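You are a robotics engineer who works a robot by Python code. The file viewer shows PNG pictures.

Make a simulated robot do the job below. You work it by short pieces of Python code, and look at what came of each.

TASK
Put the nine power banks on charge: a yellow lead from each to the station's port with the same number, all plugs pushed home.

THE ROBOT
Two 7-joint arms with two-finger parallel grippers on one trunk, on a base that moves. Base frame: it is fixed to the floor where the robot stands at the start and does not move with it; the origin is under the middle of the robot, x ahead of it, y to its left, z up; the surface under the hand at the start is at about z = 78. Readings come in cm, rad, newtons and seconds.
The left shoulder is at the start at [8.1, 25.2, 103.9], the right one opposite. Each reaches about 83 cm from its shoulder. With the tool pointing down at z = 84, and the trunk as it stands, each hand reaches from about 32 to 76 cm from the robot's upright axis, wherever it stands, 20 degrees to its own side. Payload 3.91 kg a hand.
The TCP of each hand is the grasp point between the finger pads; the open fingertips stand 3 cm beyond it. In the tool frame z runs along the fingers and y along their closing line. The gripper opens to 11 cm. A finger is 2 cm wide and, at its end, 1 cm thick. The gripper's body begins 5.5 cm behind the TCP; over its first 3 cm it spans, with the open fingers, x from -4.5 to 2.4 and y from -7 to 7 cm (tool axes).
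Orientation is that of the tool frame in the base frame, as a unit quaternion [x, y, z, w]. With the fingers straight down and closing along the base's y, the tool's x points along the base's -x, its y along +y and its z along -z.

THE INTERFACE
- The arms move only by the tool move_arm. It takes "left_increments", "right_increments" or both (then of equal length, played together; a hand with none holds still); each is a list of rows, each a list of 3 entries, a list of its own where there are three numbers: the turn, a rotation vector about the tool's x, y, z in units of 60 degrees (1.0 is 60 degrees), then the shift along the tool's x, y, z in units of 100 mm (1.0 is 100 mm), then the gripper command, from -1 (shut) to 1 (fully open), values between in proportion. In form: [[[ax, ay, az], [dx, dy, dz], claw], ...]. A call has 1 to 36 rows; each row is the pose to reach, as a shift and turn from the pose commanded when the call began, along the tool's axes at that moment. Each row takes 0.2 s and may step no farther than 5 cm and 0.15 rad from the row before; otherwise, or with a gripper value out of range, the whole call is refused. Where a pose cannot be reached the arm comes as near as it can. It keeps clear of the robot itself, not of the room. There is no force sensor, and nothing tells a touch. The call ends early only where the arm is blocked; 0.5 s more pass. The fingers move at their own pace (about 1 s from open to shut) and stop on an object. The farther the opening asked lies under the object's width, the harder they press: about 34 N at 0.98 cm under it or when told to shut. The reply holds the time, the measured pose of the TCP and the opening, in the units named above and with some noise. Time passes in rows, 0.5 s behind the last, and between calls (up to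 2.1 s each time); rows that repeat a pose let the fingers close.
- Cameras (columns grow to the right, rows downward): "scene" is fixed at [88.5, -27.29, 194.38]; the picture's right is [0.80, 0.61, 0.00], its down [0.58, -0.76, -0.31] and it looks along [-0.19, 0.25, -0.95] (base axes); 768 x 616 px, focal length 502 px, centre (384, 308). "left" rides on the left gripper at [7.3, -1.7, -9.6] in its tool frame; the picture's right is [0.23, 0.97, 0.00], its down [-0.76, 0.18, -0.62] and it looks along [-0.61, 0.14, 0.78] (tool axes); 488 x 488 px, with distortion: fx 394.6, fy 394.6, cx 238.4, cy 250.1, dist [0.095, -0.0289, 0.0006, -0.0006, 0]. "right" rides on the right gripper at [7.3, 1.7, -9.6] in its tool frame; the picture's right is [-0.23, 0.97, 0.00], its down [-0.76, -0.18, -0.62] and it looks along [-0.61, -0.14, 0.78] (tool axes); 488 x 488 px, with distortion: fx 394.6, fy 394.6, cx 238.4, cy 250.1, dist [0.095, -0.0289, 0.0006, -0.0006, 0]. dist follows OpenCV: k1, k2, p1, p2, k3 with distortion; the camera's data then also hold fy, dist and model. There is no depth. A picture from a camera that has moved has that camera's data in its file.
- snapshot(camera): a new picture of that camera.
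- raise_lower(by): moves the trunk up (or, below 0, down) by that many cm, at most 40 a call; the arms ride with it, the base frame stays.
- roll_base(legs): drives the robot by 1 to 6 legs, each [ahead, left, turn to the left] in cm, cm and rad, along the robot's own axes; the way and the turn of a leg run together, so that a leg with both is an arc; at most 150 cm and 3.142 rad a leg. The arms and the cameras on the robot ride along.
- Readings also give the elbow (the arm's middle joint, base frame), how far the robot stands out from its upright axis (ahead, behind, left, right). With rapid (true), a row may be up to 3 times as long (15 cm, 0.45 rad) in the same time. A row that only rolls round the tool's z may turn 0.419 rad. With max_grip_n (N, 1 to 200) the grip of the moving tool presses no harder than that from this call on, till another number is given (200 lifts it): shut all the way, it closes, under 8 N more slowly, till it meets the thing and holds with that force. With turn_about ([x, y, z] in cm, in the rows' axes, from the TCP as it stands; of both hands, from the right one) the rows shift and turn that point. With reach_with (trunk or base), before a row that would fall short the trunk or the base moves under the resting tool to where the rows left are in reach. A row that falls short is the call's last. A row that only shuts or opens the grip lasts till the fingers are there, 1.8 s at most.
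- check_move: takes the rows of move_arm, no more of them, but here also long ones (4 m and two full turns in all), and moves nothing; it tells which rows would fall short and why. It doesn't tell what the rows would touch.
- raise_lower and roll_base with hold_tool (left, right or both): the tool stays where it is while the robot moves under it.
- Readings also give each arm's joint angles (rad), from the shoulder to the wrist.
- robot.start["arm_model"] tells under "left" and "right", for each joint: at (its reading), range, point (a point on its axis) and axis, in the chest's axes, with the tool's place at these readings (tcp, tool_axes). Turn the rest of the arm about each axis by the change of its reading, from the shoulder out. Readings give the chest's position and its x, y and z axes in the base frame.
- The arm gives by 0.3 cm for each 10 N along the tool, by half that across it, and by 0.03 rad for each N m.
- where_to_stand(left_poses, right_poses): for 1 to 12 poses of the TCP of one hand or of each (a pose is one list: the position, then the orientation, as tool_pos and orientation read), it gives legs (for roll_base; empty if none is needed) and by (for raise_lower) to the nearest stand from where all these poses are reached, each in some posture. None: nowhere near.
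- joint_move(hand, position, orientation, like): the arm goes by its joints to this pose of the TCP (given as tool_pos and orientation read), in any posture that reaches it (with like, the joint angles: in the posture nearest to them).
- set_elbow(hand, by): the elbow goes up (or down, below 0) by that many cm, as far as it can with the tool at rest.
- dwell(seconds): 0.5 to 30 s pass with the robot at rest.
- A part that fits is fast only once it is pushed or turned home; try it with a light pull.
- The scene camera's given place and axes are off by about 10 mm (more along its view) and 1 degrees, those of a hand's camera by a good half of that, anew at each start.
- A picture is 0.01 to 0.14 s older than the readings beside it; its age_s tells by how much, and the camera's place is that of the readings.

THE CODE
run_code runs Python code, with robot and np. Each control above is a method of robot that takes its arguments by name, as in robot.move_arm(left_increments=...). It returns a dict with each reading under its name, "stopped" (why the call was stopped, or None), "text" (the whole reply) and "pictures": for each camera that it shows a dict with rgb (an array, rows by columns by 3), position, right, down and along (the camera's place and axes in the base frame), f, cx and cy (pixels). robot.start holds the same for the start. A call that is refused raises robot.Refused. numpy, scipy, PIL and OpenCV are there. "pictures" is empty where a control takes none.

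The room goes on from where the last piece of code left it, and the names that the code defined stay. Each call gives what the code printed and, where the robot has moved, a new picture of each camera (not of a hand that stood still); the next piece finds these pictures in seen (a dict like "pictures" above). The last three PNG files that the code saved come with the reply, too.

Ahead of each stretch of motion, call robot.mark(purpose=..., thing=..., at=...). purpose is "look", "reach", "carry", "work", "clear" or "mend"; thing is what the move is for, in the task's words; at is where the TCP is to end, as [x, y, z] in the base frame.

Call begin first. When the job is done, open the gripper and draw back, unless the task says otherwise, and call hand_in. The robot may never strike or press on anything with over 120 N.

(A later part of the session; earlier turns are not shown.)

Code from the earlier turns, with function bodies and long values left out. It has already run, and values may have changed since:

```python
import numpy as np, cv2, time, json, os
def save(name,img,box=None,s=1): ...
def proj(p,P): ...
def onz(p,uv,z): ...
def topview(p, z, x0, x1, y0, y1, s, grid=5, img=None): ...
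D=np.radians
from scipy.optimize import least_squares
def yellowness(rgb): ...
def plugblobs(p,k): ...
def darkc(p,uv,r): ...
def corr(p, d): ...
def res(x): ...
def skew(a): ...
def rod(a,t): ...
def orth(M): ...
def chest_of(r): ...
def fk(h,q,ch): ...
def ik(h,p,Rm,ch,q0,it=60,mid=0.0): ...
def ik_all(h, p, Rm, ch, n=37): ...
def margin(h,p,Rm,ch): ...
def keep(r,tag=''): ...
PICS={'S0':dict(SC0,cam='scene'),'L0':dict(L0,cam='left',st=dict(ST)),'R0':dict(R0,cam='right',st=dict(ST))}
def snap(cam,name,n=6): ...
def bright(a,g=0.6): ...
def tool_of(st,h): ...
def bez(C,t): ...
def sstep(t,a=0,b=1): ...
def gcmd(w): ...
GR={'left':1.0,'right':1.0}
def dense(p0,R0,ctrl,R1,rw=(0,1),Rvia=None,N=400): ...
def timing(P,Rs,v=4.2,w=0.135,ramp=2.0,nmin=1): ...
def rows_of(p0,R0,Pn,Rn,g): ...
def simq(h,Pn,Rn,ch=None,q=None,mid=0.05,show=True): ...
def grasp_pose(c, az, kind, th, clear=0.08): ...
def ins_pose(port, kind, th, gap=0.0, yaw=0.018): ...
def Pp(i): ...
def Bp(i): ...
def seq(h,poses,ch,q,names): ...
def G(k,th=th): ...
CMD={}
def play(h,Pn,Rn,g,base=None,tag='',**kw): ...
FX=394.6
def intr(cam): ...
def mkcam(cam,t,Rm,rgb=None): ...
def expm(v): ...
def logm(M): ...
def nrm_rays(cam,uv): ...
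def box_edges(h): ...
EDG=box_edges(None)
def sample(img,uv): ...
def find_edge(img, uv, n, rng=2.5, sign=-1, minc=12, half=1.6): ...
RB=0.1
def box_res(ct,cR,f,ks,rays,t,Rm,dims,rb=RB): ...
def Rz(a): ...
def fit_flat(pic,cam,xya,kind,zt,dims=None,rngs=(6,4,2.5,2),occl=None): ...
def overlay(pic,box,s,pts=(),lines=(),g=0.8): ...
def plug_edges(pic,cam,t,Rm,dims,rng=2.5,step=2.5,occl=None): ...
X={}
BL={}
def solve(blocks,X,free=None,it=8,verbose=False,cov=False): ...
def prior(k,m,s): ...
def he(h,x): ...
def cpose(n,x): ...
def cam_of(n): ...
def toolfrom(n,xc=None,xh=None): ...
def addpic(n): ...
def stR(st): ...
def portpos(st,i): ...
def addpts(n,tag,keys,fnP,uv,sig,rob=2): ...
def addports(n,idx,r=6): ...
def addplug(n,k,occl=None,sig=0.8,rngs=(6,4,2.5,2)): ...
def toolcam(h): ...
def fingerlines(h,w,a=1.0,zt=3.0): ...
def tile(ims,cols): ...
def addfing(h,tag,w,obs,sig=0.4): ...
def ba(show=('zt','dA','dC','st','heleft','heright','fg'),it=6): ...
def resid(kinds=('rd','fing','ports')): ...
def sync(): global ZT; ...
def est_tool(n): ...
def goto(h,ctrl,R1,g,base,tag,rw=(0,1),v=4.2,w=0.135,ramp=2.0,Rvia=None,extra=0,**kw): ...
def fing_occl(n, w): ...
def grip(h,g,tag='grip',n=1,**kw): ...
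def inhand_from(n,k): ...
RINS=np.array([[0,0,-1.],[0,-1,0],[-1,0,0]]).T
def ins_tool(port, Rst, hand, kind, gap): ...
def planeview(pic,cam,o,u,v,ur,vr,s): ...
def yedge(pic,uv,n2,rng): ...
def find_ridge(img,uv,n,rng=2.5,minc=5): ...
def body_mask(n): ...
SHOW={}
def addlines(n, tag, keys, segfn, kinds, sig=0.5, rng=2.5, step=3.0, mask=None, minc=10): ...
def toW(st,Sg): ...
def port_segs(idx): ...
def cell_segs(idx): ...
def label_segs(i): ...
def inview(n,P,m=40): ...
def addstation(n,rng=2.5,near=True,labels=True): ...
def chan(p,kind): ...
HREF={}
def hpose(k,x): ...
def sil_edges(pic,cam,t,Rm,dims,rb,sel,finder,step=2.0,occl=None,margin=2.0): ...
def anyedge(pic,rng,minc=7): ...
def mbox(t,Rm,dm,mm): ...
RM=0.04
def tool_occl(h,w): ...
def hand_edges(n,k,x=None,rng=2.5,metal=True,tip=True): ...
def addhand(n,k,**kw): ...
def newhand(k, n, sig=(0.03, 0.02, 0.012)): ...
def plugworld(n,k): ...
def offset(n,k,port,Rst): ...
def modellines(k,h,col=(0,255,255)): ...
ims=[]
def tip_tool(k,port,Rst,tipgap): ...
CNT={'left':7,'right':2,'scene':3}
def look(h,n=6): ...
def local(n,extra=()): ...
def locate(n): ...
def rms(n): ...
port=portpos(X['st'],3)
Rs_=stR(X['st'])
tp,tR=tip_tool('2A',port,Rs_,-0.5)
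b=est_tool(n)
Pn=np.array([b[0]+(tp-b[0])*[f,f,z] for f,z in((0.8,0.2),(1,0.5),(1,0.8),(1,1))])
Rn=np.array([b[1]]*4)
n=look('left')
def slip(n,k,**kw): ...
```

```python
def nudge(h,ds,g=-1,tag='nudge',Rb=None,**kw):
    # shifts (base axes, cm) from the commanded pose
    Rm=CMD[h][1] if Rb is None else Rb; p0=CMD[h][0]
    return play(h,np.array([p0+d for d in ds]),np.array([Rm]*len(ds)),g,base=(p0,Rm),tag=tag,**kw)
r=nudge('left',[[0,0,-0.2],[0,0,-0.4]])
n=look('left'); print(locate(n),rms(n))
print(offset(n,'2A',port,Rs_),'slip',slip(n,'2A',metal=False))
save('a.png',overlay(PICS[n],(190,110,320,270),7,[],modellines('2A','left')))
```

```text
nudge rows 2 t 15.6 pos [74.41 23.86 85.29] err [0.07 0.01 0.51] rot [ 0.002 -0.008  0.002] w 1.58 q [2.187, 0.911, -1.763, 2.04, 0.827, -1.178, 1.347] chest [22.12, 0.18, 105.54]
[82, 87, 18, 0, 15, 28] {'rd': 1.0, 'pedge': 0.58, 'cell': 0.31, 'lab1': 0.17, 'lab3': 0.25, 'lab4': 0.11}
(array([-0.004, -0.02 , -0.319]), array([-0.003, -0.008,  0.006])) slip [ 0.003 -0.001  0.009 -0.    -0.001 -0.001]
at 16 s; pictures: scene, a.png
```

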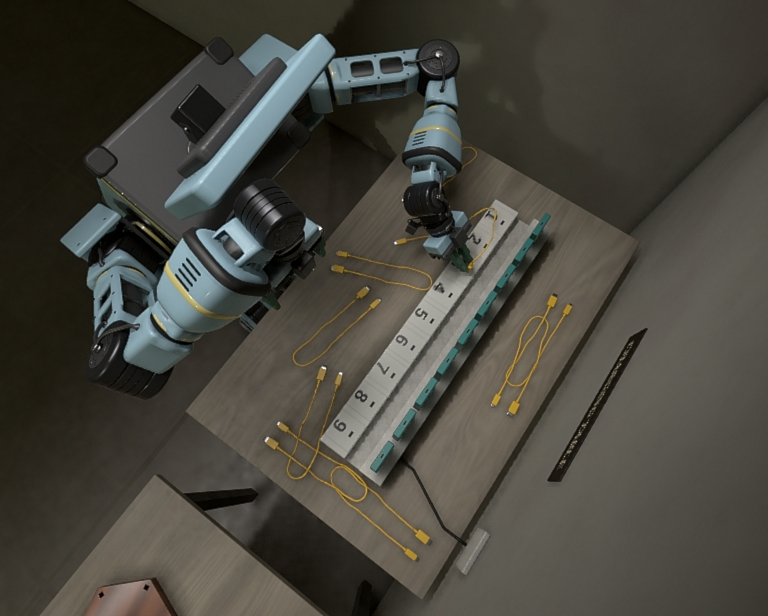

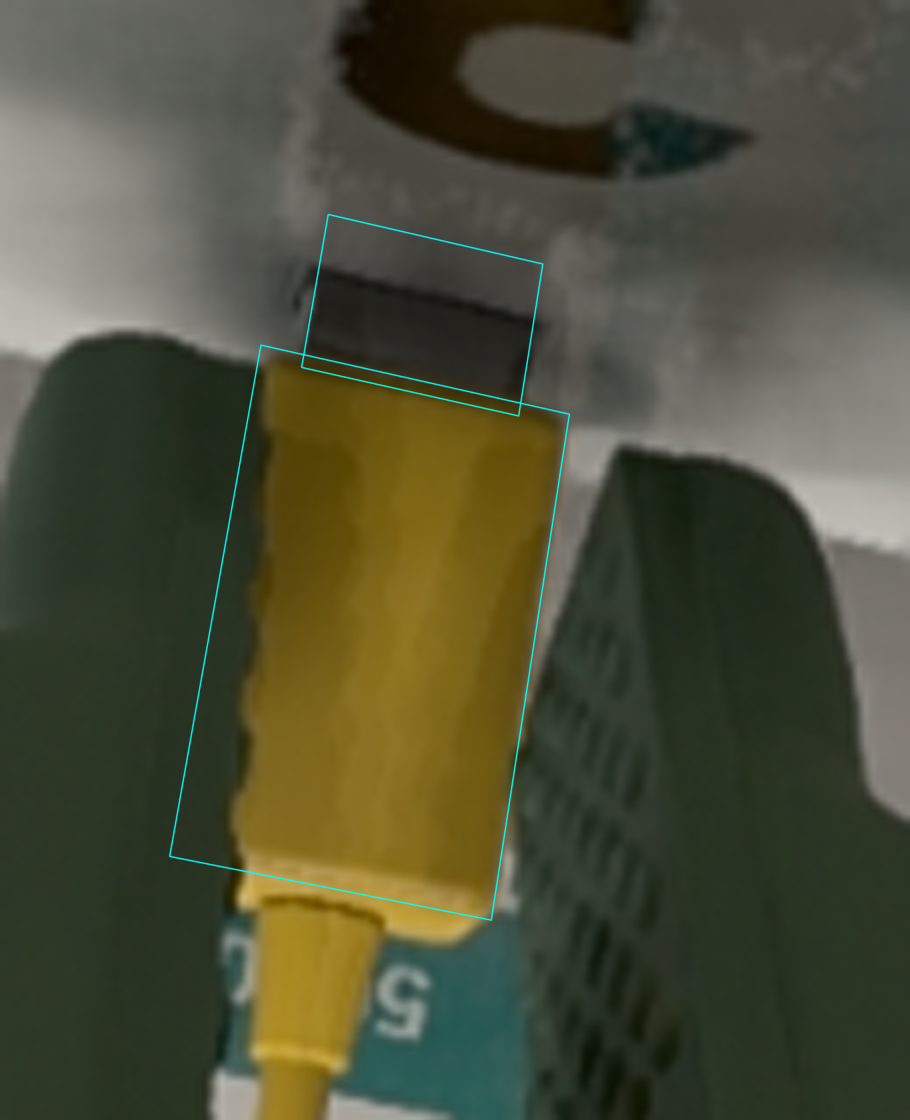

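```python
r=nudge('left',[[0,0,-0.2],[0,0,-0.4],[0,0,-0.6]])
n=look('left'); print(locate(n),rms(n))
print(offset(n,'2A',port,Rs_),'slip',slip(n,'2A',metal=False))
save('a.png',overlay(PICS[n],(190,110,320,270),7,[],modellines('2A','left')))
```

```text
nudge rows 3 t 16.5 pos [74.36 23.81 84.94] err [ 0.02 -0.04  0.76] rot [ 0.002 -0.012  0.002] w 1.58 q [2.175, 0.909, -1.765, 2.044, 0.806, -1.176, 1.36] chest [22.13, 0.18, 105.54]
[63, 84, 16, 0, 13, 25] {'rd': 1.31, 'pedge': 0.46, 'cell': 0.33, 'lab1': 0.21, 'lab3': 0.22, 'lab4': 0.13}
(array([-0.024, -0.027, -0.779]), array([-0.001, -0.013,  0.008])) slip [-0.048 -0.024 -0.013 -0.002  0.002  0.016]
at 17 s; pictures: scene, left, a.png
```

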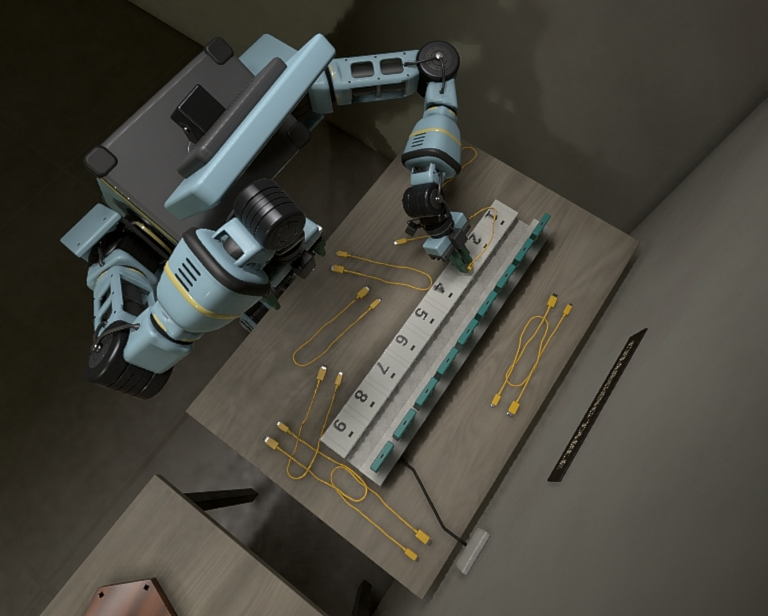

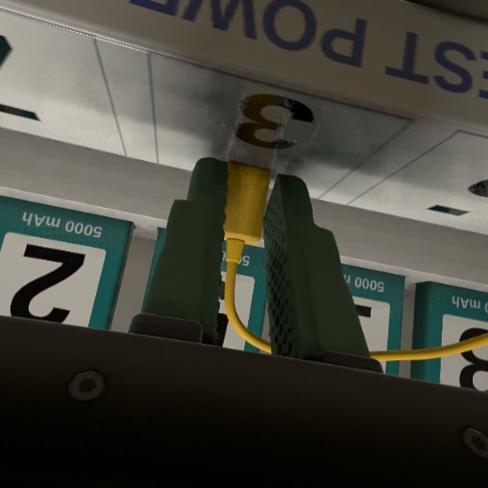

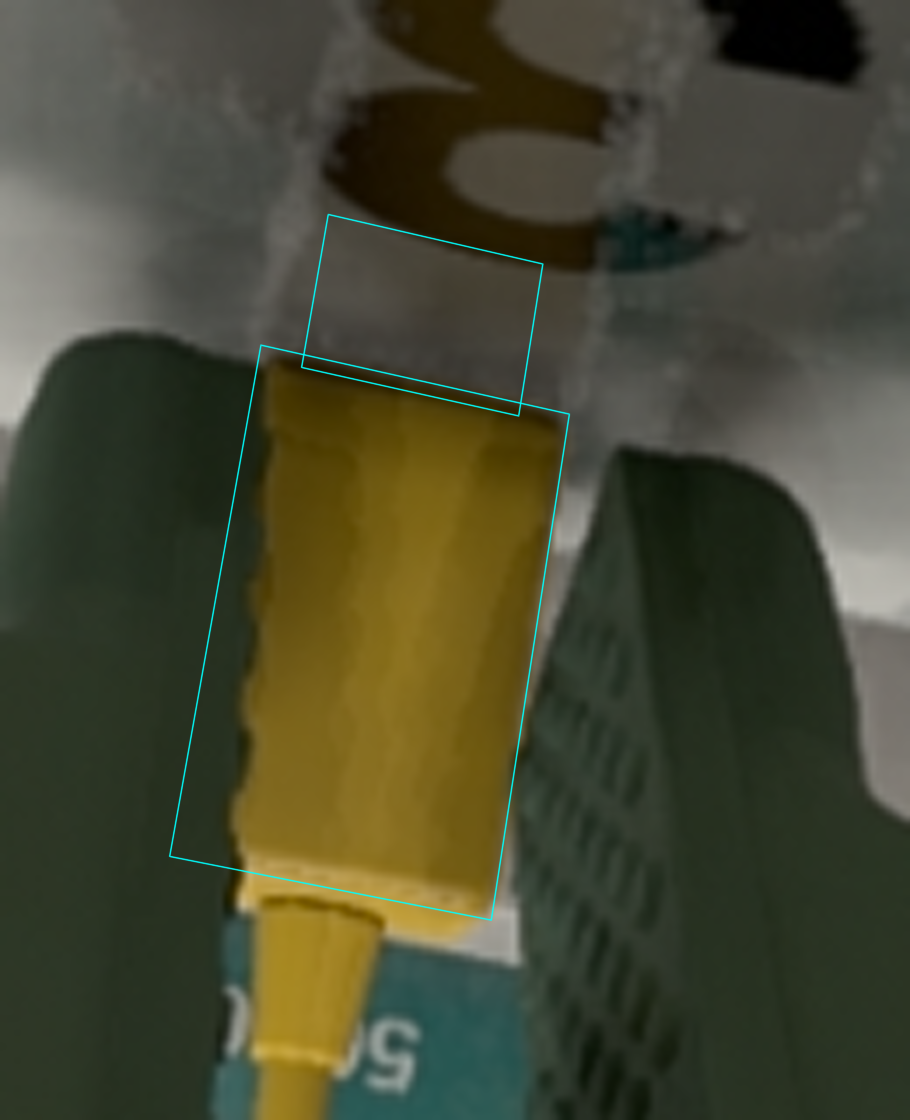

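```python
r=nudge('left',[[0,0,-0.15],[0,0,-0.3]])
n=look('left'); print(locate(n),rms(n))
print(offset(n,'2A',port,Rs_),'slip',slip(n,'2A',metal=False))
save('a.png',overlay(PICS[n],(190,110,320,270),7,[],modellines('2A','left')))
```

```text
nudge rows 2 t 17.1 pos [74.33 23.8  84.91] err [-0.01 -0.05  1.03] rot [ 0.001 -0.023 -0.003] w 1.58 q [2.169, 0.911, -1.765, 2.047, 0.792, -1.175, 1.367] chest [22.24, 0.03, 105.51]
[60, 80, 16, 0, 13, 24] {'rd': 1.17, 'pedge': 0.29, 'cell': 0.32, 'lab1': 0.15, 'lab3': 0.21, 'lab4': 0.25}
(array([-0.033, -0.035, -0.79 ]), array([-0.002, -0.021,  0.006])) slip [-0.042 -0.034 -0.012 -0.003  0.002  0.023]
at 17 s; pictures: scene, a.png
```

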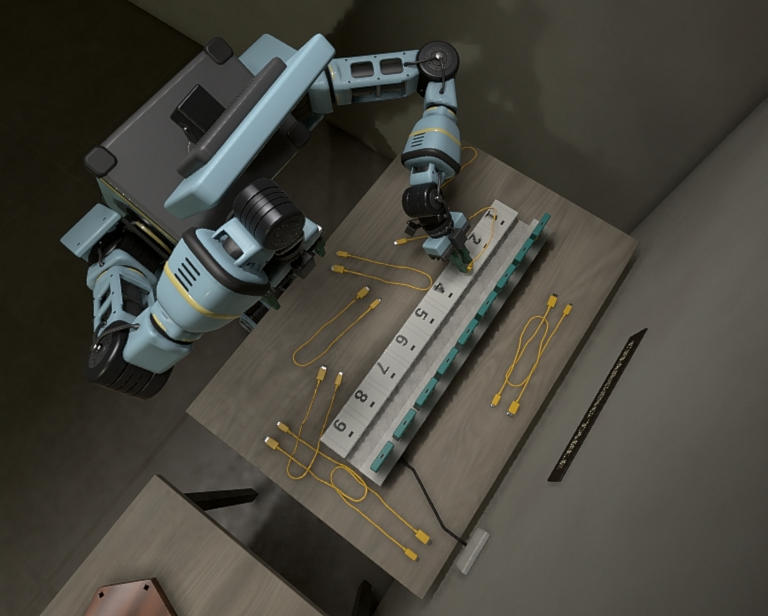

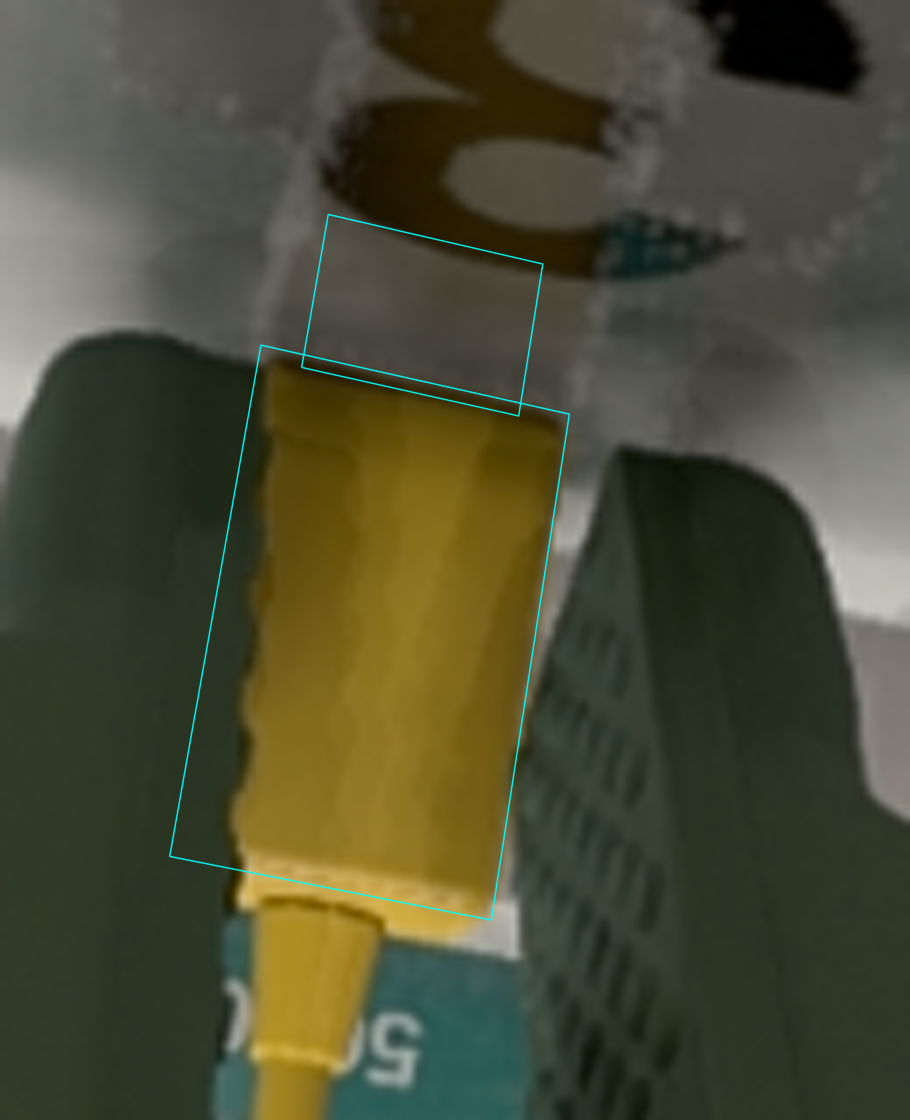

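```python
r=nudge('left',[[0,0,0.6],[0,0,1.1],[0,0,1.2]],tag='pull')
n=look('left'); print(locate(n),rms(n))
print(offset(n,'2A',port,Rs_),'slip',slip(n,'2A',metal=False))
save('a.png',overlay(PICS[n],(190,110,320,270),7,[],modellines('2A','left')))
```

```text
pull rows 3 t 17.9 pos [74.35 23.91 84.86] err [ 0.01  0.06 -0.22] rot [0.001 0.005 0.002] w 1.58 q [2.178, 0.908, -1.756, 2.037, 0.833, -1.183, 1.344] chest [22.34, 0.15, 105.59]
[64, 84, 15, 0, 13, 25] {'rd': 1.12, 'pedge': 0.44, 'cell': 0.3, 'lab1': 0.15, 'lab3': 0.21, 'lab4': 0.2}
(array([-0.035, -0.037, -0.783]), array([-0.001,  0.003,  0.007])) slip [-0.045 -0.036 -0.013 -0.002  0.002  0.022]
at 18 s; pictures: scene, a.png
```

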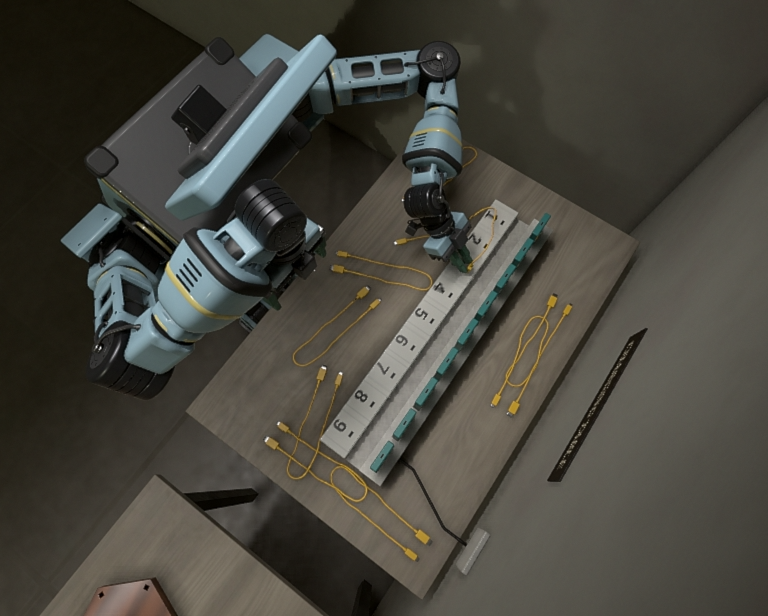

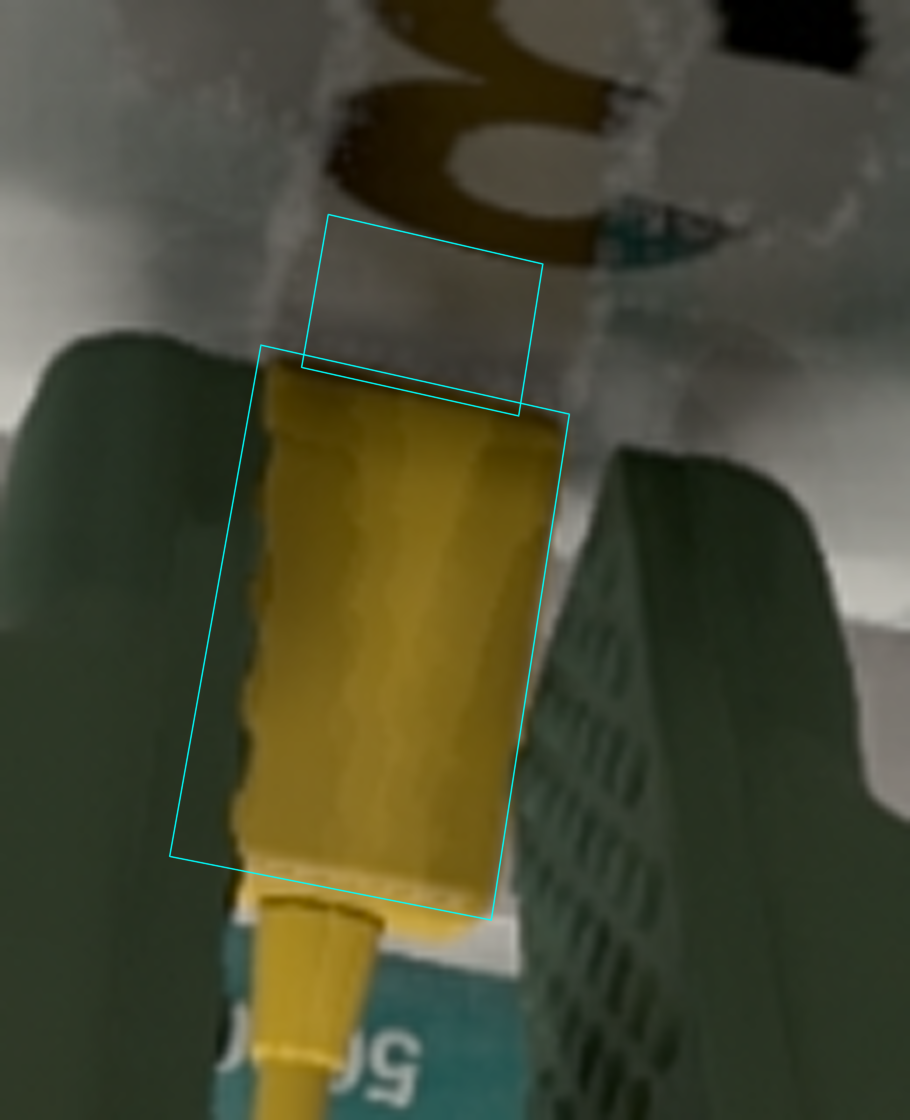

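```python
def scene_plug(k,guess,n=None):
    p=PICS[n]; c=cam_of('S0'); c['rgb']=p['rgb']
    return fit_flat(p,c,guess,k[1],X['zt'][0],list(X['d'+k[1]]),rngs=(4,2.5,2))
def scene_top(n,x0=40,x1=110,y0=-46,y1=58,s=12,z=None):
    c=cam_of('S0'); c['rgb']=bright(PICS[n]['rgb'],0.75); return topview(c,X['zt'][0]+0.5 if z is None else z,x0,x1,y0,y1,s)
ns=look('scene',4)
save('a.png',scene_top(ns,48,68,12,36,40))
for c_,a in plugblobs(PICS[ns],17):
    w=onz(cam_of('S0'),c_,78.7)[0]
    if 50<w[0]<68 and 12<w[1]<36: print(w,a)
```

```text
[58.674 21.695 78.7  ] 54.4375
at 18 s; pictures: a.png
```

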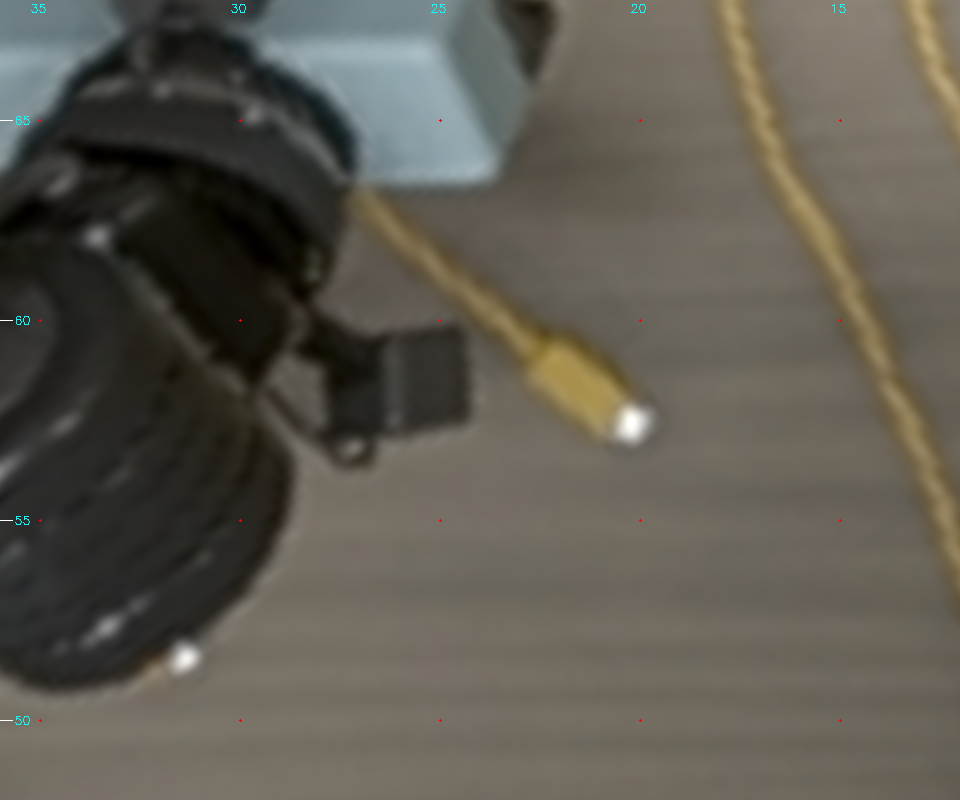

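```python
o=scene_plug('2C',(58.67,21.7,D(-131)),ns); print(o[0] if o else None)
del BL['pr','p2C']
def newplug(k,xya):
    for key in [q for q in BL if q[0]=='plug' and q[2]==k]:
        # keep the old sightings under an old name
        keys,fn,rob=BL.pop(key); old='p%s_%d'%(k,newplug.c); BL[key+(newplug.c,)]=([old if a=='p'+k else a for a in keys],fn,rob)
        if old not in X: X[old]=X['p'+k].copy(); BL['pr',old]=([old],(lambda m:lambda x:(x-m)/[3,3,.5])(X[old].copy()),0)
    newplug.c+=1; X.pop('p'+k,None); prior('p'+k,xya,[3,3,.5])
newplug.c=0
_np=newplug
def newplug(k,xya):
    old='p%s_%d'%(k,_np.c); _np.c+=1
    for key in [q for q in BL if q[0]=='plug' and q[2]==k and len(q)==3]:
        keys,fn,rob=BL.pop(key); BL[key+(old,)]=([old if a=='p'+k else a for a in keys],fn,rob)
        if old not in X: prior(old,X['p'+k].copy(),[3,3,.5])
    X.pop('p'+k,None); prior('p'+k,xya,[3,3,.5])
newplug('2C',[58.67,21.7,D(-131)])
OPEN={'A':3.0,'C':2.6}
def leave_to(h,base,target,g,lift=7,back=5,mid=None,Rvia=None,rw=(0.18,0.9),above=6):
    p0,R0=base; c1=p0-back*R0[:,2]
    ctrl=[c1,c1+[-2,0,lift]]+([np.array(mid,float)] if mid is not None else [])+[target[0]+[0,0,above+3],target[0]+[0,0,above/2],target[0]]
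    Pn,Rn=timing(*dense(p0,R0,ctrl,target[1],rw,Rvia))
    return np.vstack([p0,Pn]),np.concatenate([R0[None],Rn])
def check(h,base,Pn,Rn,g=0):
    o=simq(h,Pn,Rn,show=False); mg=np.min([x[2] for x in o],0)
    print('rows',len(Pn),'sim err %.2f'%max(x[1] for x in o),'min margins',mg.round(2),'end q',o[-1][0].round(2),'elbow',o[-1][3][3].round(0),'wrist',o[-1][3][5].round(0))
    t=robot.check_move(**{h+'_increments':rows_of(base[0],base[1],Pn,Rn,g)})['text']; print(t); return 'every row is in reach' in t
sync(); pg,Rg=grasp_pose(X['p2C'][:2],X['p2C'][2],'C',D(50),0.1)
b=CMD['left']; Pn,Rn=leave_to('left',b,(pg+[0,0,3],Rg),0); print(Pn.round(1))
if check('left',b,Pn,Rn):
    robot.mark(purpose='reach',thing='small plug of the lead in port 3',at=[float(v) for v in pg])
    r=play('left',Pn,Rn,gcmd(OPEN['C']),base=b,tag='pre2C')
    n=look('left'); ns=look('scene',4)
    save('a.png',bright(PICS[ns]['rgb']),(360,130,580,330),5)
    save('b.png',bright(PICS[n]['rgb'],.8),None,2)
```

```text
None
[[74.3 23.9 85.1]
 [73.7 23.8 85.9]
 [72.  23.8 88.3]
 [70.2 23.8 90.2]
 [69.  23.7 91. ]
 [67.9 23.7 91.6]
 [66.9 23.6 91.8]
 [65.9 23.6 91.9]
 [65.  23.5 91.8]
 [64.1 23.5 91.5]
 [63.3 23.4 91.1]
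 [62.6 23.4 90.6]
 [61.9 23.4 89.9]
 [61.2 23.3 89. ]
 [60.7 23.3 88. ]
 [60.3 23.3 86.7]
 [60.  23.3 85. ]
 [60.  23.3 83.9]]
rows 18 sim err 0.00 min margins [0.73 1.31 0.83 0.35 0.56 0.45 1.49] end q [ 1.89  0.98 -1.45  1.68  2.29 -1.53  1.49] elbow [44. 51. 99.] wrist [70. 34. 96.]
every row is in reach
pre2C rows 18 t 22.1 pos [60.07 23.22 83.86] err [ 0.05 -0.03 -0.09] rot [ 0.001  0.004 -0.001] w 2.54 q [2.03, 0.983, -1.641, 1.67, 2.363, -1.485, 1.431] chest [22.42, -0.03, 105.32]
at 22 s; pictures: scene, left, a.png, b.png
```

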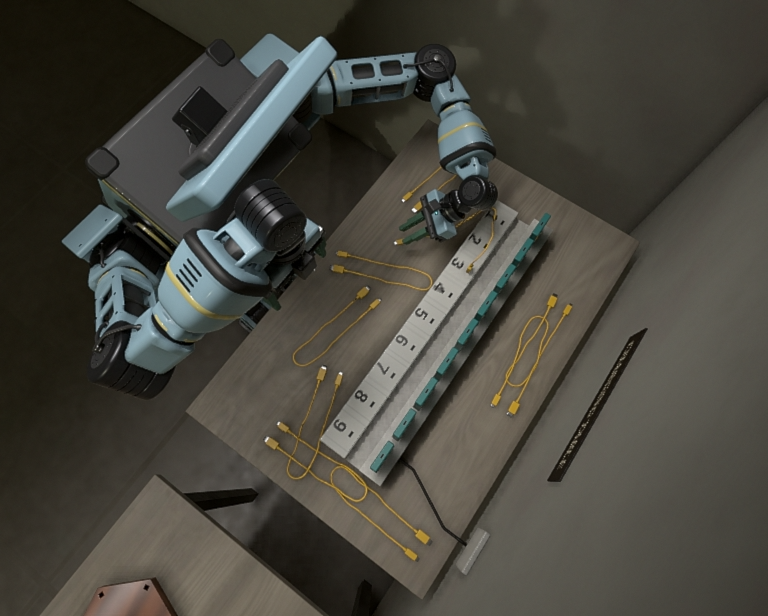

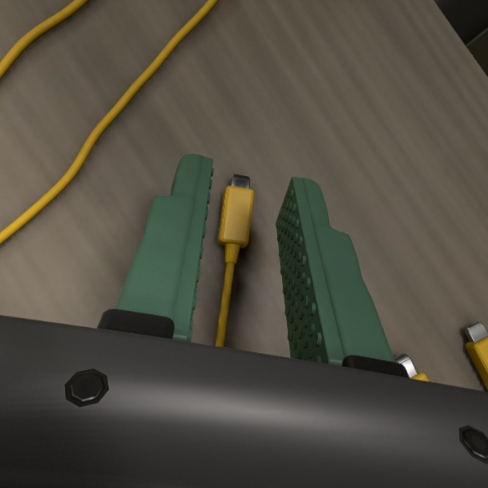

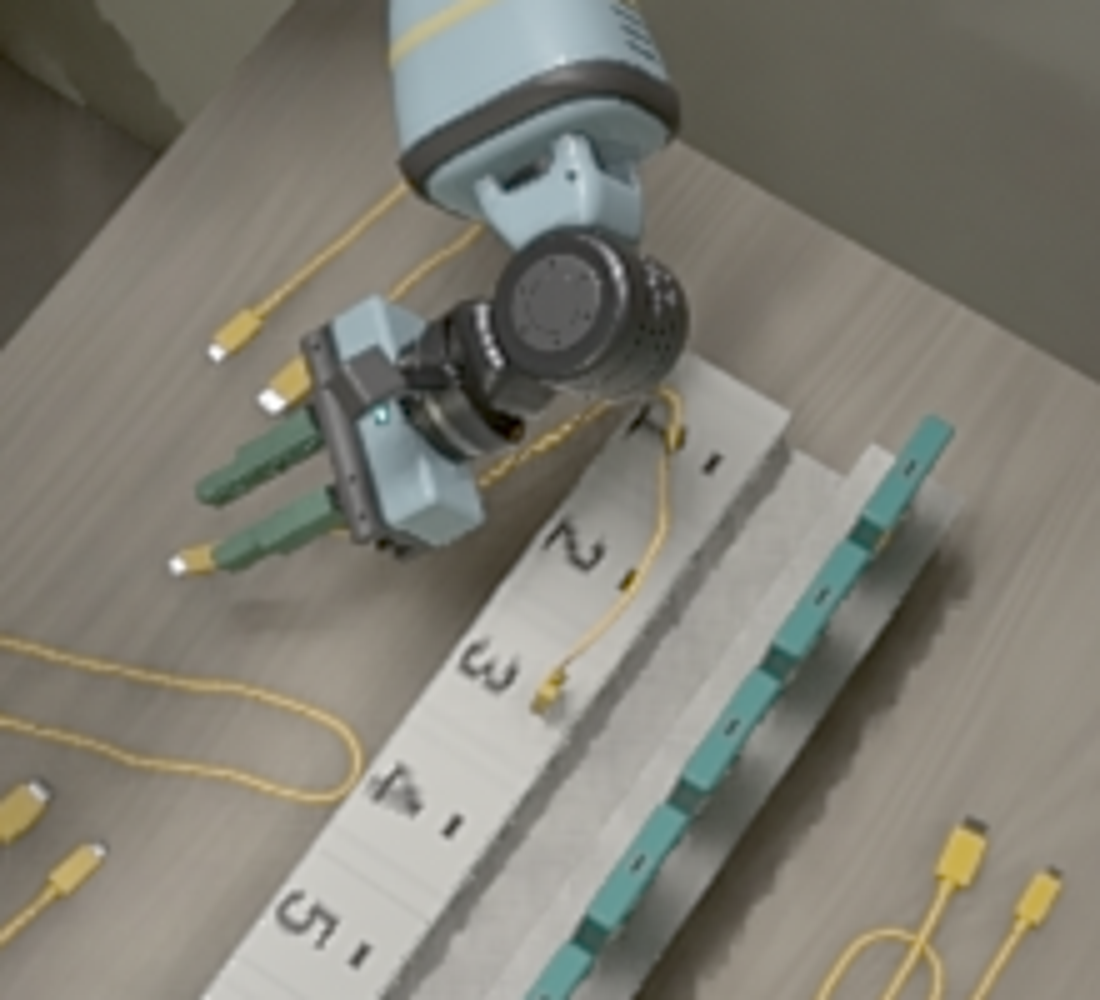

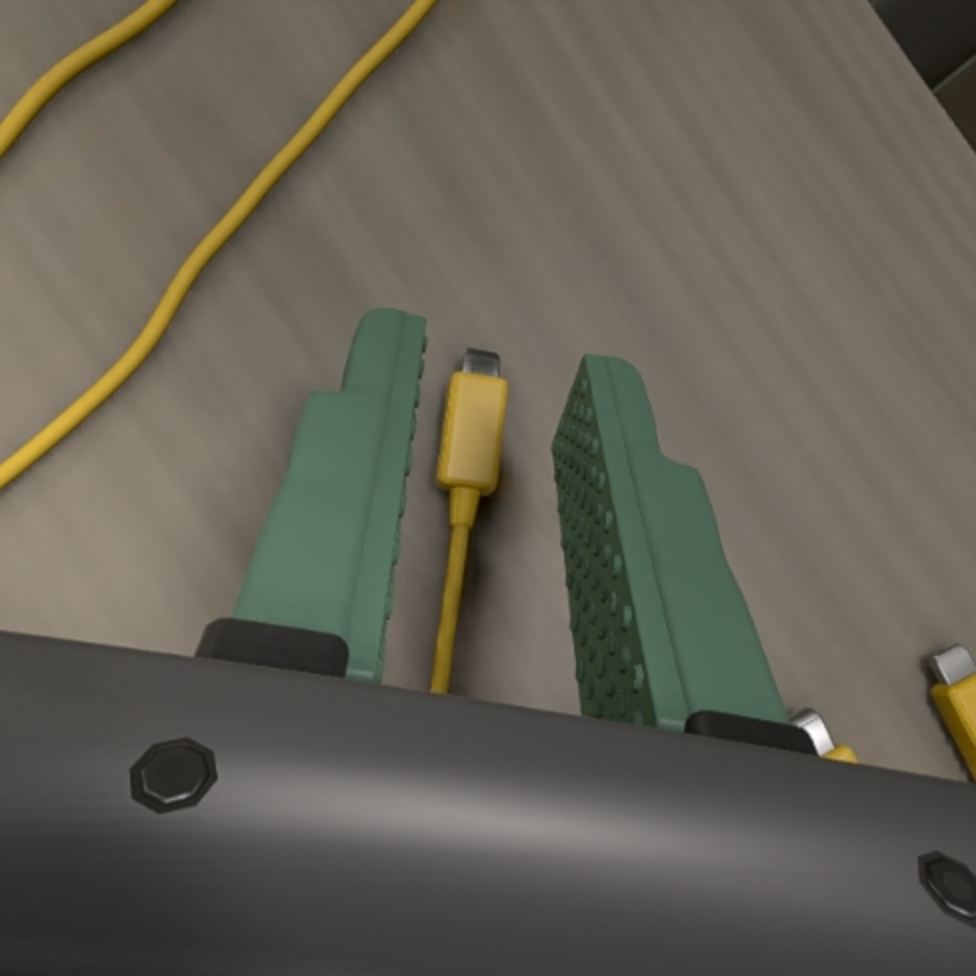

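```python
def seeplug(n,k,rngs=(6,4,2.5,2)):
    h=PICS[n]['cam']; o=None
    for rep in range(2):
        o=addplug(n,k,fing_occl(n,PICS[n]['st'][h+'_width']),rngs=rngs if rep==0 else (2.5,2)); local(n,['p'+k])
    print(n,k,X['p'+k][:2],'az %.1f'%np.degrees(X['p'+k][2]),len(o[1]),rms(n)); SHOW['plug',n]=o[1][:,1:3]; return o
def samepose(n1,n2,s=0.02):
    def fn(a,b_):
        t1,R1=cpose(n1,a); t2,R2=cpose(n2,b_); return np.r_[(t1-t2)/s,logm(R1.T@R2)/0.0015]
    BL['same',n2]=(['c'+n1,'c'+n2],fn,0)
def descend(h,k,n,th,clear=0.07):
    sync(); pg,Rg=grasp_pose(X['p'+k][:2],X['p'+k][2],k[1],th,clear); b=est_tool(n)
    goto(h,[pg+[0,0,1.0],pg],Rg,GR[h],b,'down'+k,v=1.3)
    n2=look(h); seeplug(n2,k); fr={'c'+n,'c'+n2,'p'+k}; solve([q for q in BL.values() if fr&set(q[0])],X,free=fr)
    b=est_tool(n2); pg,Rg=grasp_pose(X['p'+k][:2],X['p'+k][2],k[1],th,0)
    print('corner off (along, across, up)',(b[0]+b[1]@[-1,0,3]-pg-Rg@[-1,0,3])@Rz(X['p'+k][2]),'rot',logm(b[1]@Rg.T)); return n2
def closeon(h,k,n2):
    grip(h,-1,'shut'+k); n3=look(h); samepose(n2,n3); newhand(k,n2)
    fr={'c'+n2,'c'+n3,'p'+k,'h'+k}
    for rng in(5,2.5,2):
        addhand(n3,k,rng=rng); solve([q for q in BL.values() if fr&set(q[0])],X,free=fr|({'m'+k[1]} if k=='2C' else set()))
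    print('in hand',X['h'+k],hpose(k,X['h'+k])[0],rms(n3))
    box=(205,130,295,270) if h=='left' else (185,130,275,270)
    save('a.png',tile([overlay(PICS[n2],box,7,[(SHOW['plug',n2],(255,0,0))]),overlay(PICS[n3],box,7,[(SHOW['hand',n3],(255,0,0))],modellines(k,h))],2)); return n3
seeplug(n,'2C'); n2=descend('left','2C',n,D(50)); n3=closeon('left','2C',n2)
sd=ba(('zt','dA','dC','mC','h2C','heleft'))
```

```text
no fit L13 2C
L13 2C [58.308 21.54 ] az -129.1 55 {'rd': 0.53, 'plug': 0.23}
down2C rows 5 t 23.6 pos [59.62 23.07 81.14] err [ 0.01 -0.07  0.22] rot [-0.002  0.003  0.001] w 2.54 q [1.969, 0.986, -1.663, 1.674, 2.335, -1.41, 1.407] chest [22.21, 0.12, 105.78]
L14 2C [58.307 21.54 ] az -128.9 69 {'rd': 0.96, 'plug': 0.31}
corner off (along, across, up) [0.066 0.046 0.22 ] rot [-0.001  0.005 -0.005]
shut2C t 24.1 w 1.16 [59.61, 23.08, 81.15]
raw in-hand [-0.687  0.044  3.178] [0.003 0.    0.005]
in hand [ 0.039  0.004 -0.016  0.    -0.002 -0.001] [-0.674 -0.004  3.219] {'rd': 0.83, 'same': 0.23, 'hand': 0.55}
zt [78.208] [0.044]
dA [2.734 1.641 0.778] [0.019 0.013 0.048]
dC [2.541 1.243 0.701] [0.028 0.013 0.057]
mC [0.65 0.84 0.26] [0.1  0.1  0.03]
h2C [ 0.002  0.009  0.009  0.    -0.002 -0.001] [0.033 0.018 0.057 0.012 0.012 0.011]
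heleft [-0.457 -0.023  0.391  0.    -0.007 -0.007] [0.023 0.015 0.038 0.001 0.001 0.001]
at 24 s; pictures: scene, left, a.png
```

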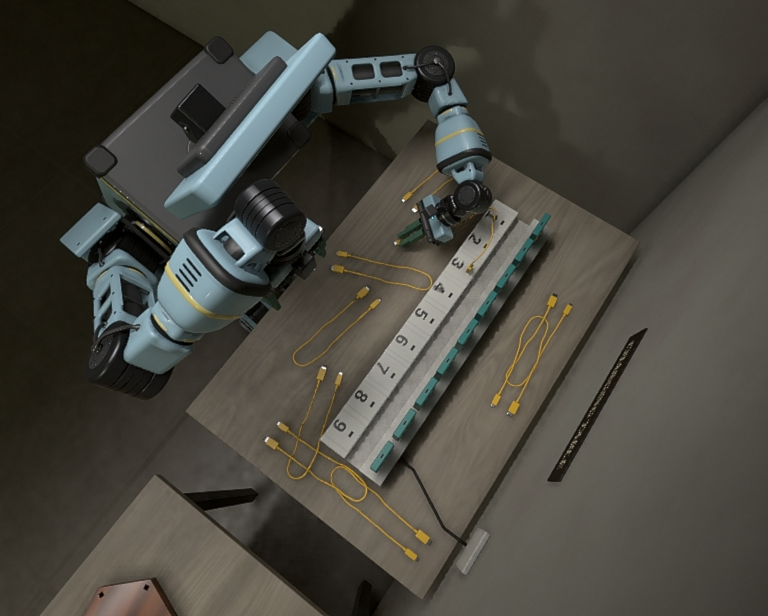

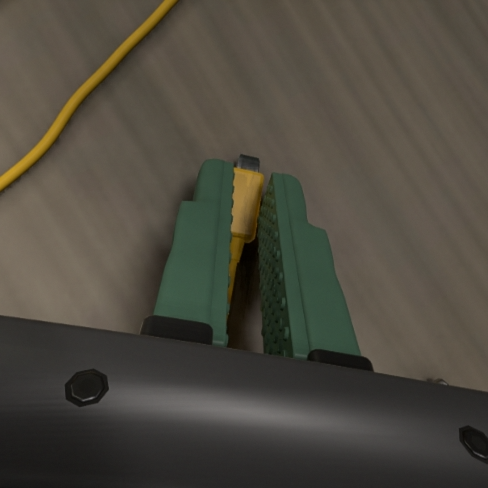

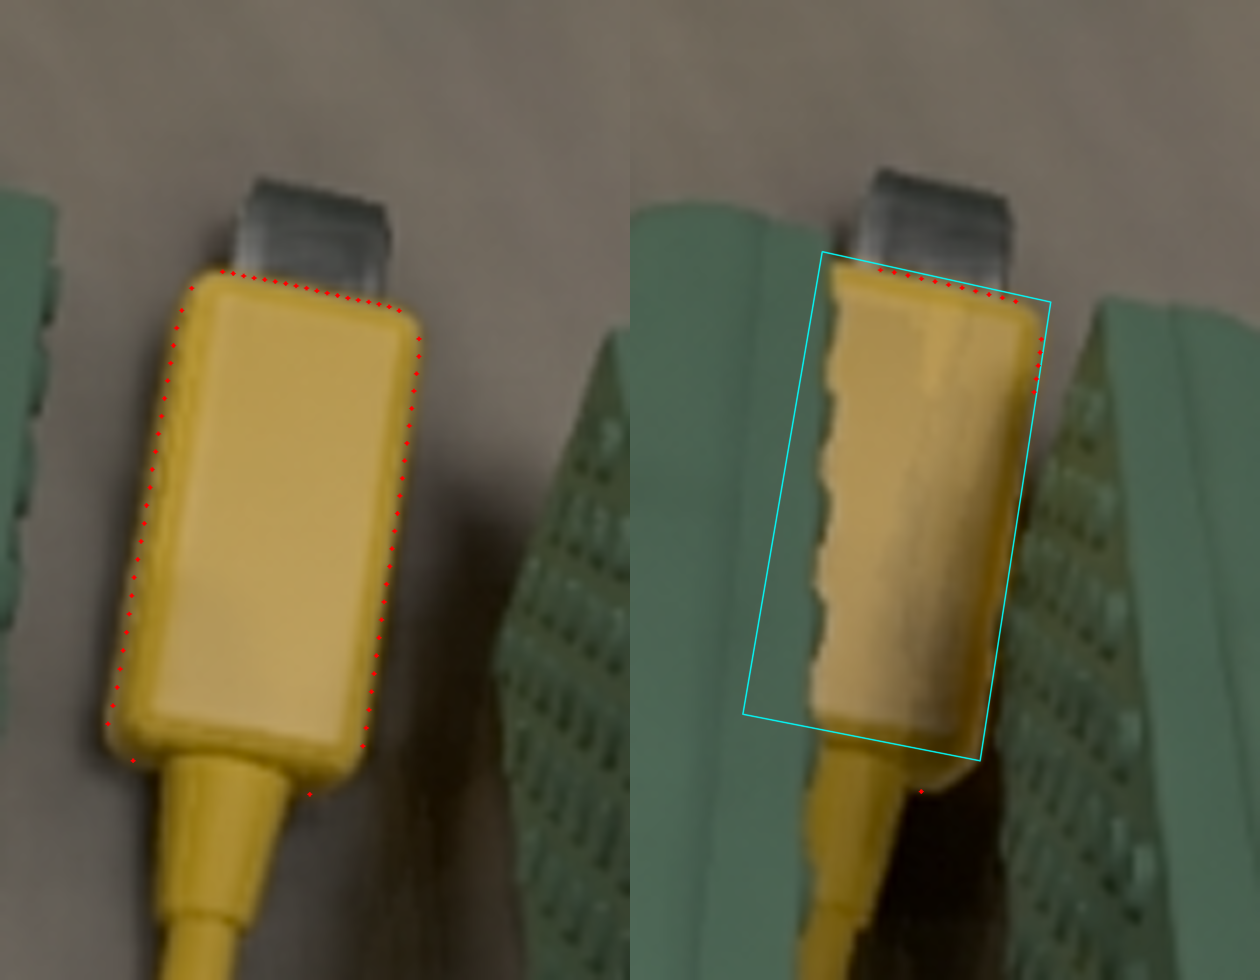

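```python
X['mC']=np.array([0.6,0.8,0.26])
res_={}
for nn in(n2,n3):
    Y=dict(X)
    for rng in(4,2.5,2):
        E,M=addhand(nn,'2C',x=Y['h2C'],rng=rng)
        solve([BL['hand',nn],BL['tie','2C'],BL['pr','mC']],Y,free={'h2C','mC'}); X['mC']=Y['mC']
    r_=BL['hand',nn][1](*[Y[a] for a in BL['hand',nn][0]])
    print(nn,Y['h2C'],Y['mC'],{int(k):round(float(r_[:len(E)][E[:,0]==k].mean()*.8),2) for k in set(E[:,0])},{int(k):round(float(r_[len(E):][M[:,0]==k].mean()*1.5),2) for k in set(M[:,0])})
del BL['hand',n2]
print([ (k,EDG[k][0],EDG[k][1]) for k in range(12)])
save('a.png',tile([overlay(PICS[nn],(215,145,280,280),8,[(SHOW['hand',nn],(255,0,0))]) for nn in(n2,n3)],2))
```

```text
L14 [-0.026 -0.021  0.005  0.    -0.001 -0.002] [0.635 0.854 0.26 ] {1: 0.27, 4: 0.7, 7: 0.03} {1: 0.04, 7: -0.01}
L15 [ 0.002  0.01   0.009  0.    -0.002 -0.   ] [0.638 0.83  0.26 ] {1: -0.02, 4: 0.88, 7: 0.11} {1: -0.03, 7: -0.01}
[(0, 0, array([ 0., -1., -1.])), (1, 0, array([ 0., -1.,  1.])), (2, 0, array([ 0.,  1., -1.])), (3, 0, array([0., 1., 1.])), (4, 1, array([-1.,  0., -1.])), (5, 1, array([-1.,  0.,  1.])), (6, 1, array([ 1.,  0., -1.])), (7, 1, array([1., 0., 1.])), (8, 2, array([-1., -1.,  0.])), (9, 2, array([-1.,  1.,  0.])), (10, 2, array([ 1., -1.,  0.])), (11, 2, array([1., 1., 0.]))]
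at 24 s; pictures: a.png
```

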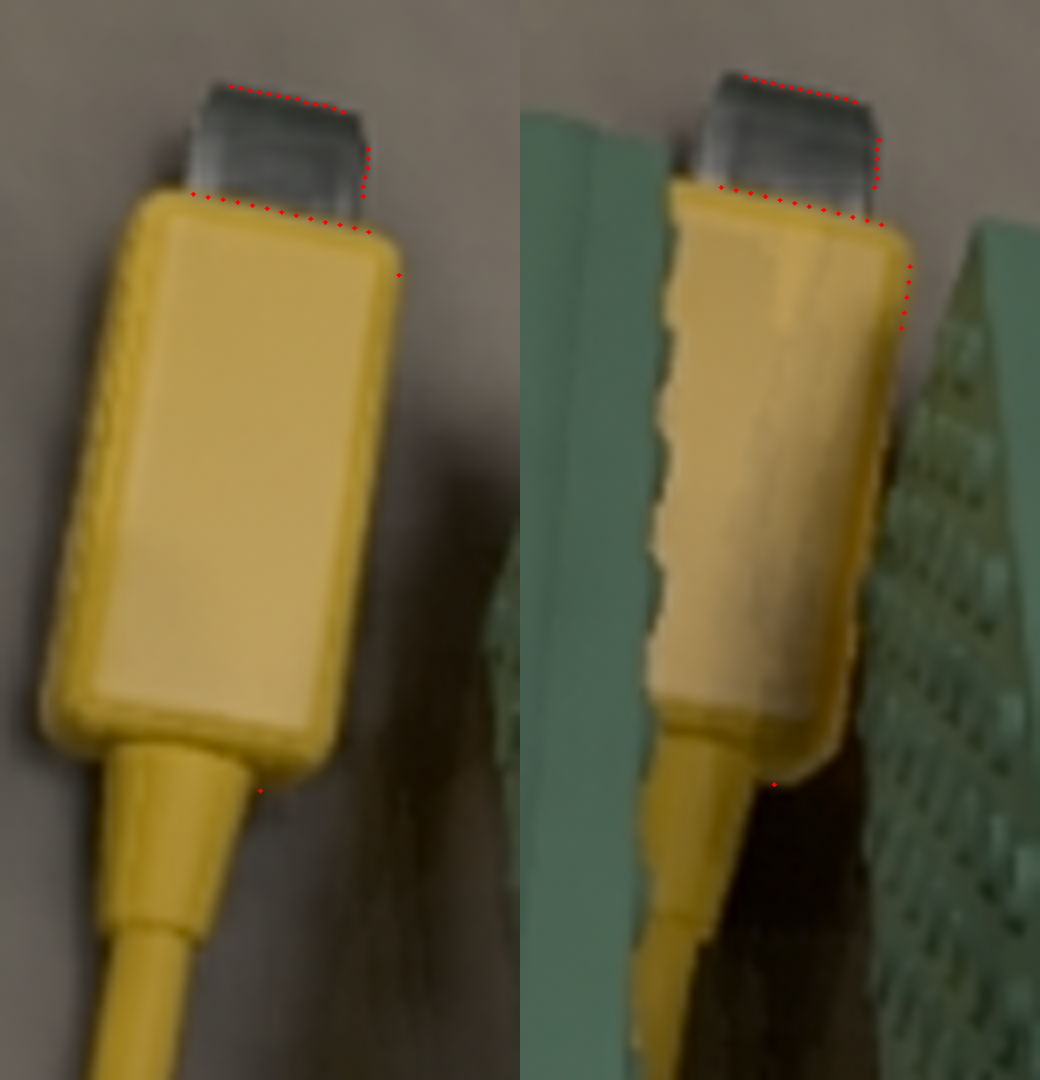

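```python
prior('bp',[8.45,8.67,0.17,0.45],[.2,.2,.05,.05])
def bankport(st,bp,b,i): return st[:3]+stR(st)@np.array([bp[0]+b[0],-(i-5)*st[4]+b[1],bp[1]])
def BP(i): return bankport(X['st'],X['bp'],X['b%d'%i],i)
def BR(i): return Rz(X['st'][3]+X['b%d'%i][2])
def darkG(p,uv,r):
    q={'rgb':p['rgb'][...,[1,1,2]]}; return darkc(q,uv,r)
for nn,idx,rad in(('S0',range(1,10),2.6),('R0',range(5,10),3.2),('R1',range(6,10),3.5)):
    for i in idx:
        u0=proj(cam_of(nn),BP(i))[0]; g_=PICS[nn]['rgb'][...,1].astype(float)
        # darkest spot along the bank's top face, by a fit of a blurred port shape
        c=cam_of(nn); Rb=BR(i); uu,vv=np.meshgrid(np.linspace(-0.45,0.45,13),np.linspace(-1.3,1.3,27))
        P=BP(i)+uu.ravel()[:,None]*Rb[:,0]+vv.ravel()[:,None]*Rb[:,1]; val=sample(chan(PICS[nn],'G'),proj(c,P))
        def md(x): 
            from scipy.special import erf
            fx=0.5*(erf((uu.ravel()-x[0]+.17)/x[4])-erf((uu.ravel()-x[0]-.17)/x[4])); fy=0.5*(erf((vv.ravel()-x[1]+.45)/x[5])-erf((vv.ravel()-x[1]-.45)/x[5]))
            return x[2]+x[6]*uu.ravel()+x[7]*uu.ravel()**2-x[3]*fx*fy-val
        s=least_squares(md,[0,0,val.max(),60,.2,.2,0,0]); uv=proj(c,BP(i)+s.x[0]*Rb[:,0]+s.x[1]*Rb[:,1])
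        print(nn,i,s.x[:2].round(3),end=' | ')
        addpts(nn,'bport%d'%i,['st','bp','b%d'%i],(lambda i:lambda st,bp,b:bankport(st,bp,b,i))(i),uv,0.2)
addhand(n3,'2C',rng=2)
sd=ba(('bp','lb','st','mC','h2C')); print([X['b%d'%i].round(3) for i in range(1,10)])
def carry_path(h,base,target,lift=10,over=(-6,0,7),rw=(0.08,0.9),Rvia=None,mid=None):
    ctrl=[base[0]+[0,0,lift]]+([np.array(m,float) for m in mid] if mid is not None else [])+[target[0]+np.array(over),target[0]+[0,0,4],target[0]]
    return timing(*dense(base[0],base[1],ctrl,target[1],rw,Rvia))
b=est_tool(n3); tg=tip_tool('2C',BP(1),BR(1),2.5)
Pn,Rn=carry_path('left',b,tg,lift=14,over=(-9,-3,7)); print(Pn.round(1)); ok=check('left',b,Pn,Rn,-1)
if ok:
    robot.mark(purpose='carry',thing='small plug to power bank 3',at=[float(v) for v in tg[0]-[0,0,3]])
    r=play('left',Pn,Rn,-1,base=b,tag='toB1')
    n=look('left'); ns=look('scene',4); print(locate(n),rms(n))
    print(offset(n,'2C',BP(1),BR(1)),'slip',slip(n,'2C'))
    save('a.png',overlay(PICS[n],(0,0,488,400),2.5,[(v,(255,0,0)) for k,v in SHOW.items() if k[1]==n]+[(proj(cam_of(n),[BP(1),BP(2)]),(255,255,0))]))
    save('b.png',bright(PICS[ns]['rgb']),(380,130,600,330),5)
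```

```text
S0 1 [0.038 0.062] | S0 2 [0.029 0.014] | S0 3 [0.029 0.025] | S0 4 [0.037 0.022] | S0 5 [0.032 0.013] | S0 6 [0.025 0.007] | S0 7 [0.02  0.012] | S0 8 [0.011 0.006] | S0 9 [0.006 0.   ] | R0 5 [0.152 0.041] | R0 6 [0.094 0.04 ] | R0 7 [0.124 0.014] | R0 8 [ 0.109 -0.004] | R0 9 [ 0.117 -0.019] | R1 6 [0.093 0.03 ] | R1 7 [0.085 0.016] | R1 8 [ 0.047 -0.004] | R1 9 [ 0.092 -0.006] | bp [8.475 8.734 0.17  0.45 ] [0.03  0.028 0.05  0.05 ]
lb [7.696 5.331 2.399 2.438] [0.015 0.01  0.008 0.007]
st [77.118  7.839 81.465  0.02   8.   ] [0.032 0.022 0.029 0.001 0.003]
mC [0.638 0.83  0.26 ] [0.024 0.05  0.03 ]
h2C [ 0.002  0.01   0.009  0.    -0.002 -0.   ] [0.033 0.018 0.056 0.012 0.012 0.011]
[array([-0.002,  0.004, -0.   ]), array([-0.002, -0.003,  0.001]), array([-0.   , -0.009,  0.   ]), array([-0.005, -0.015,  0.001]), array([ 0.001, -0.003,  0.   ]), array([0.002, 0.003, 0.   ]), array([0.002, 0.001, 0.   ]), array([-0.003, -0.006,  0.   ]), array([ 0.006,  0.001, -0.   ])]
[[59.6 23.1 82.1]
 [60.  23.5 85.1]
 [61.2 24.7 88.8]
 [63.  26.3 91.8]
 [64.7 27.8 94. ]
 [66.5 29.3 95.7]
 [68.2 30.7 97. ]
 [69.9 32.1 98. ]
 [71.6 33.4 98.8]
 [73.3 34.6 99.4]
 [75.  35.8 99.7]
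 [76.6 36.8 99.9]
 [78.1 37.8 99.9]
 [79.6 38.6 99.6]
 [81.1 39.4 98.9]
 [82.2 39.9 97.6]
 [82.4 40.  96.6]]
rows 17 sim err 0.00 min margins [0.61 1.35 0.93 0.82 0.51 0.26 1.51] end q [ 2.18  1.05 -1.42  1.59  1.21 -1.16  0.61] elbow [ 43.  53. 106.] wrist [ 70.  40. 111.]
every row is in reach
toB1 rows 17 t 27.9 pos [82.24 40.1  96.67] err [-0.14  0.13  0.06] rot [-0.001 -0.009  0.001] w 1.16 q [2.302, 1.065, -1.573, 1.606, 1.255, -1.105, 0.63] chest [22.33, -0.01, 105.48]
[28] {'rd': 0.84, 'lab1': 0.12}
(array([-0.096,  0.097,  2.692]), array([-0.   , -0.008,  0.   ])) slip [-0.006  0.026  0.002  0.    -0.    -0.004]
at 28 s; pictures: scene, left, a.png, b.png
```

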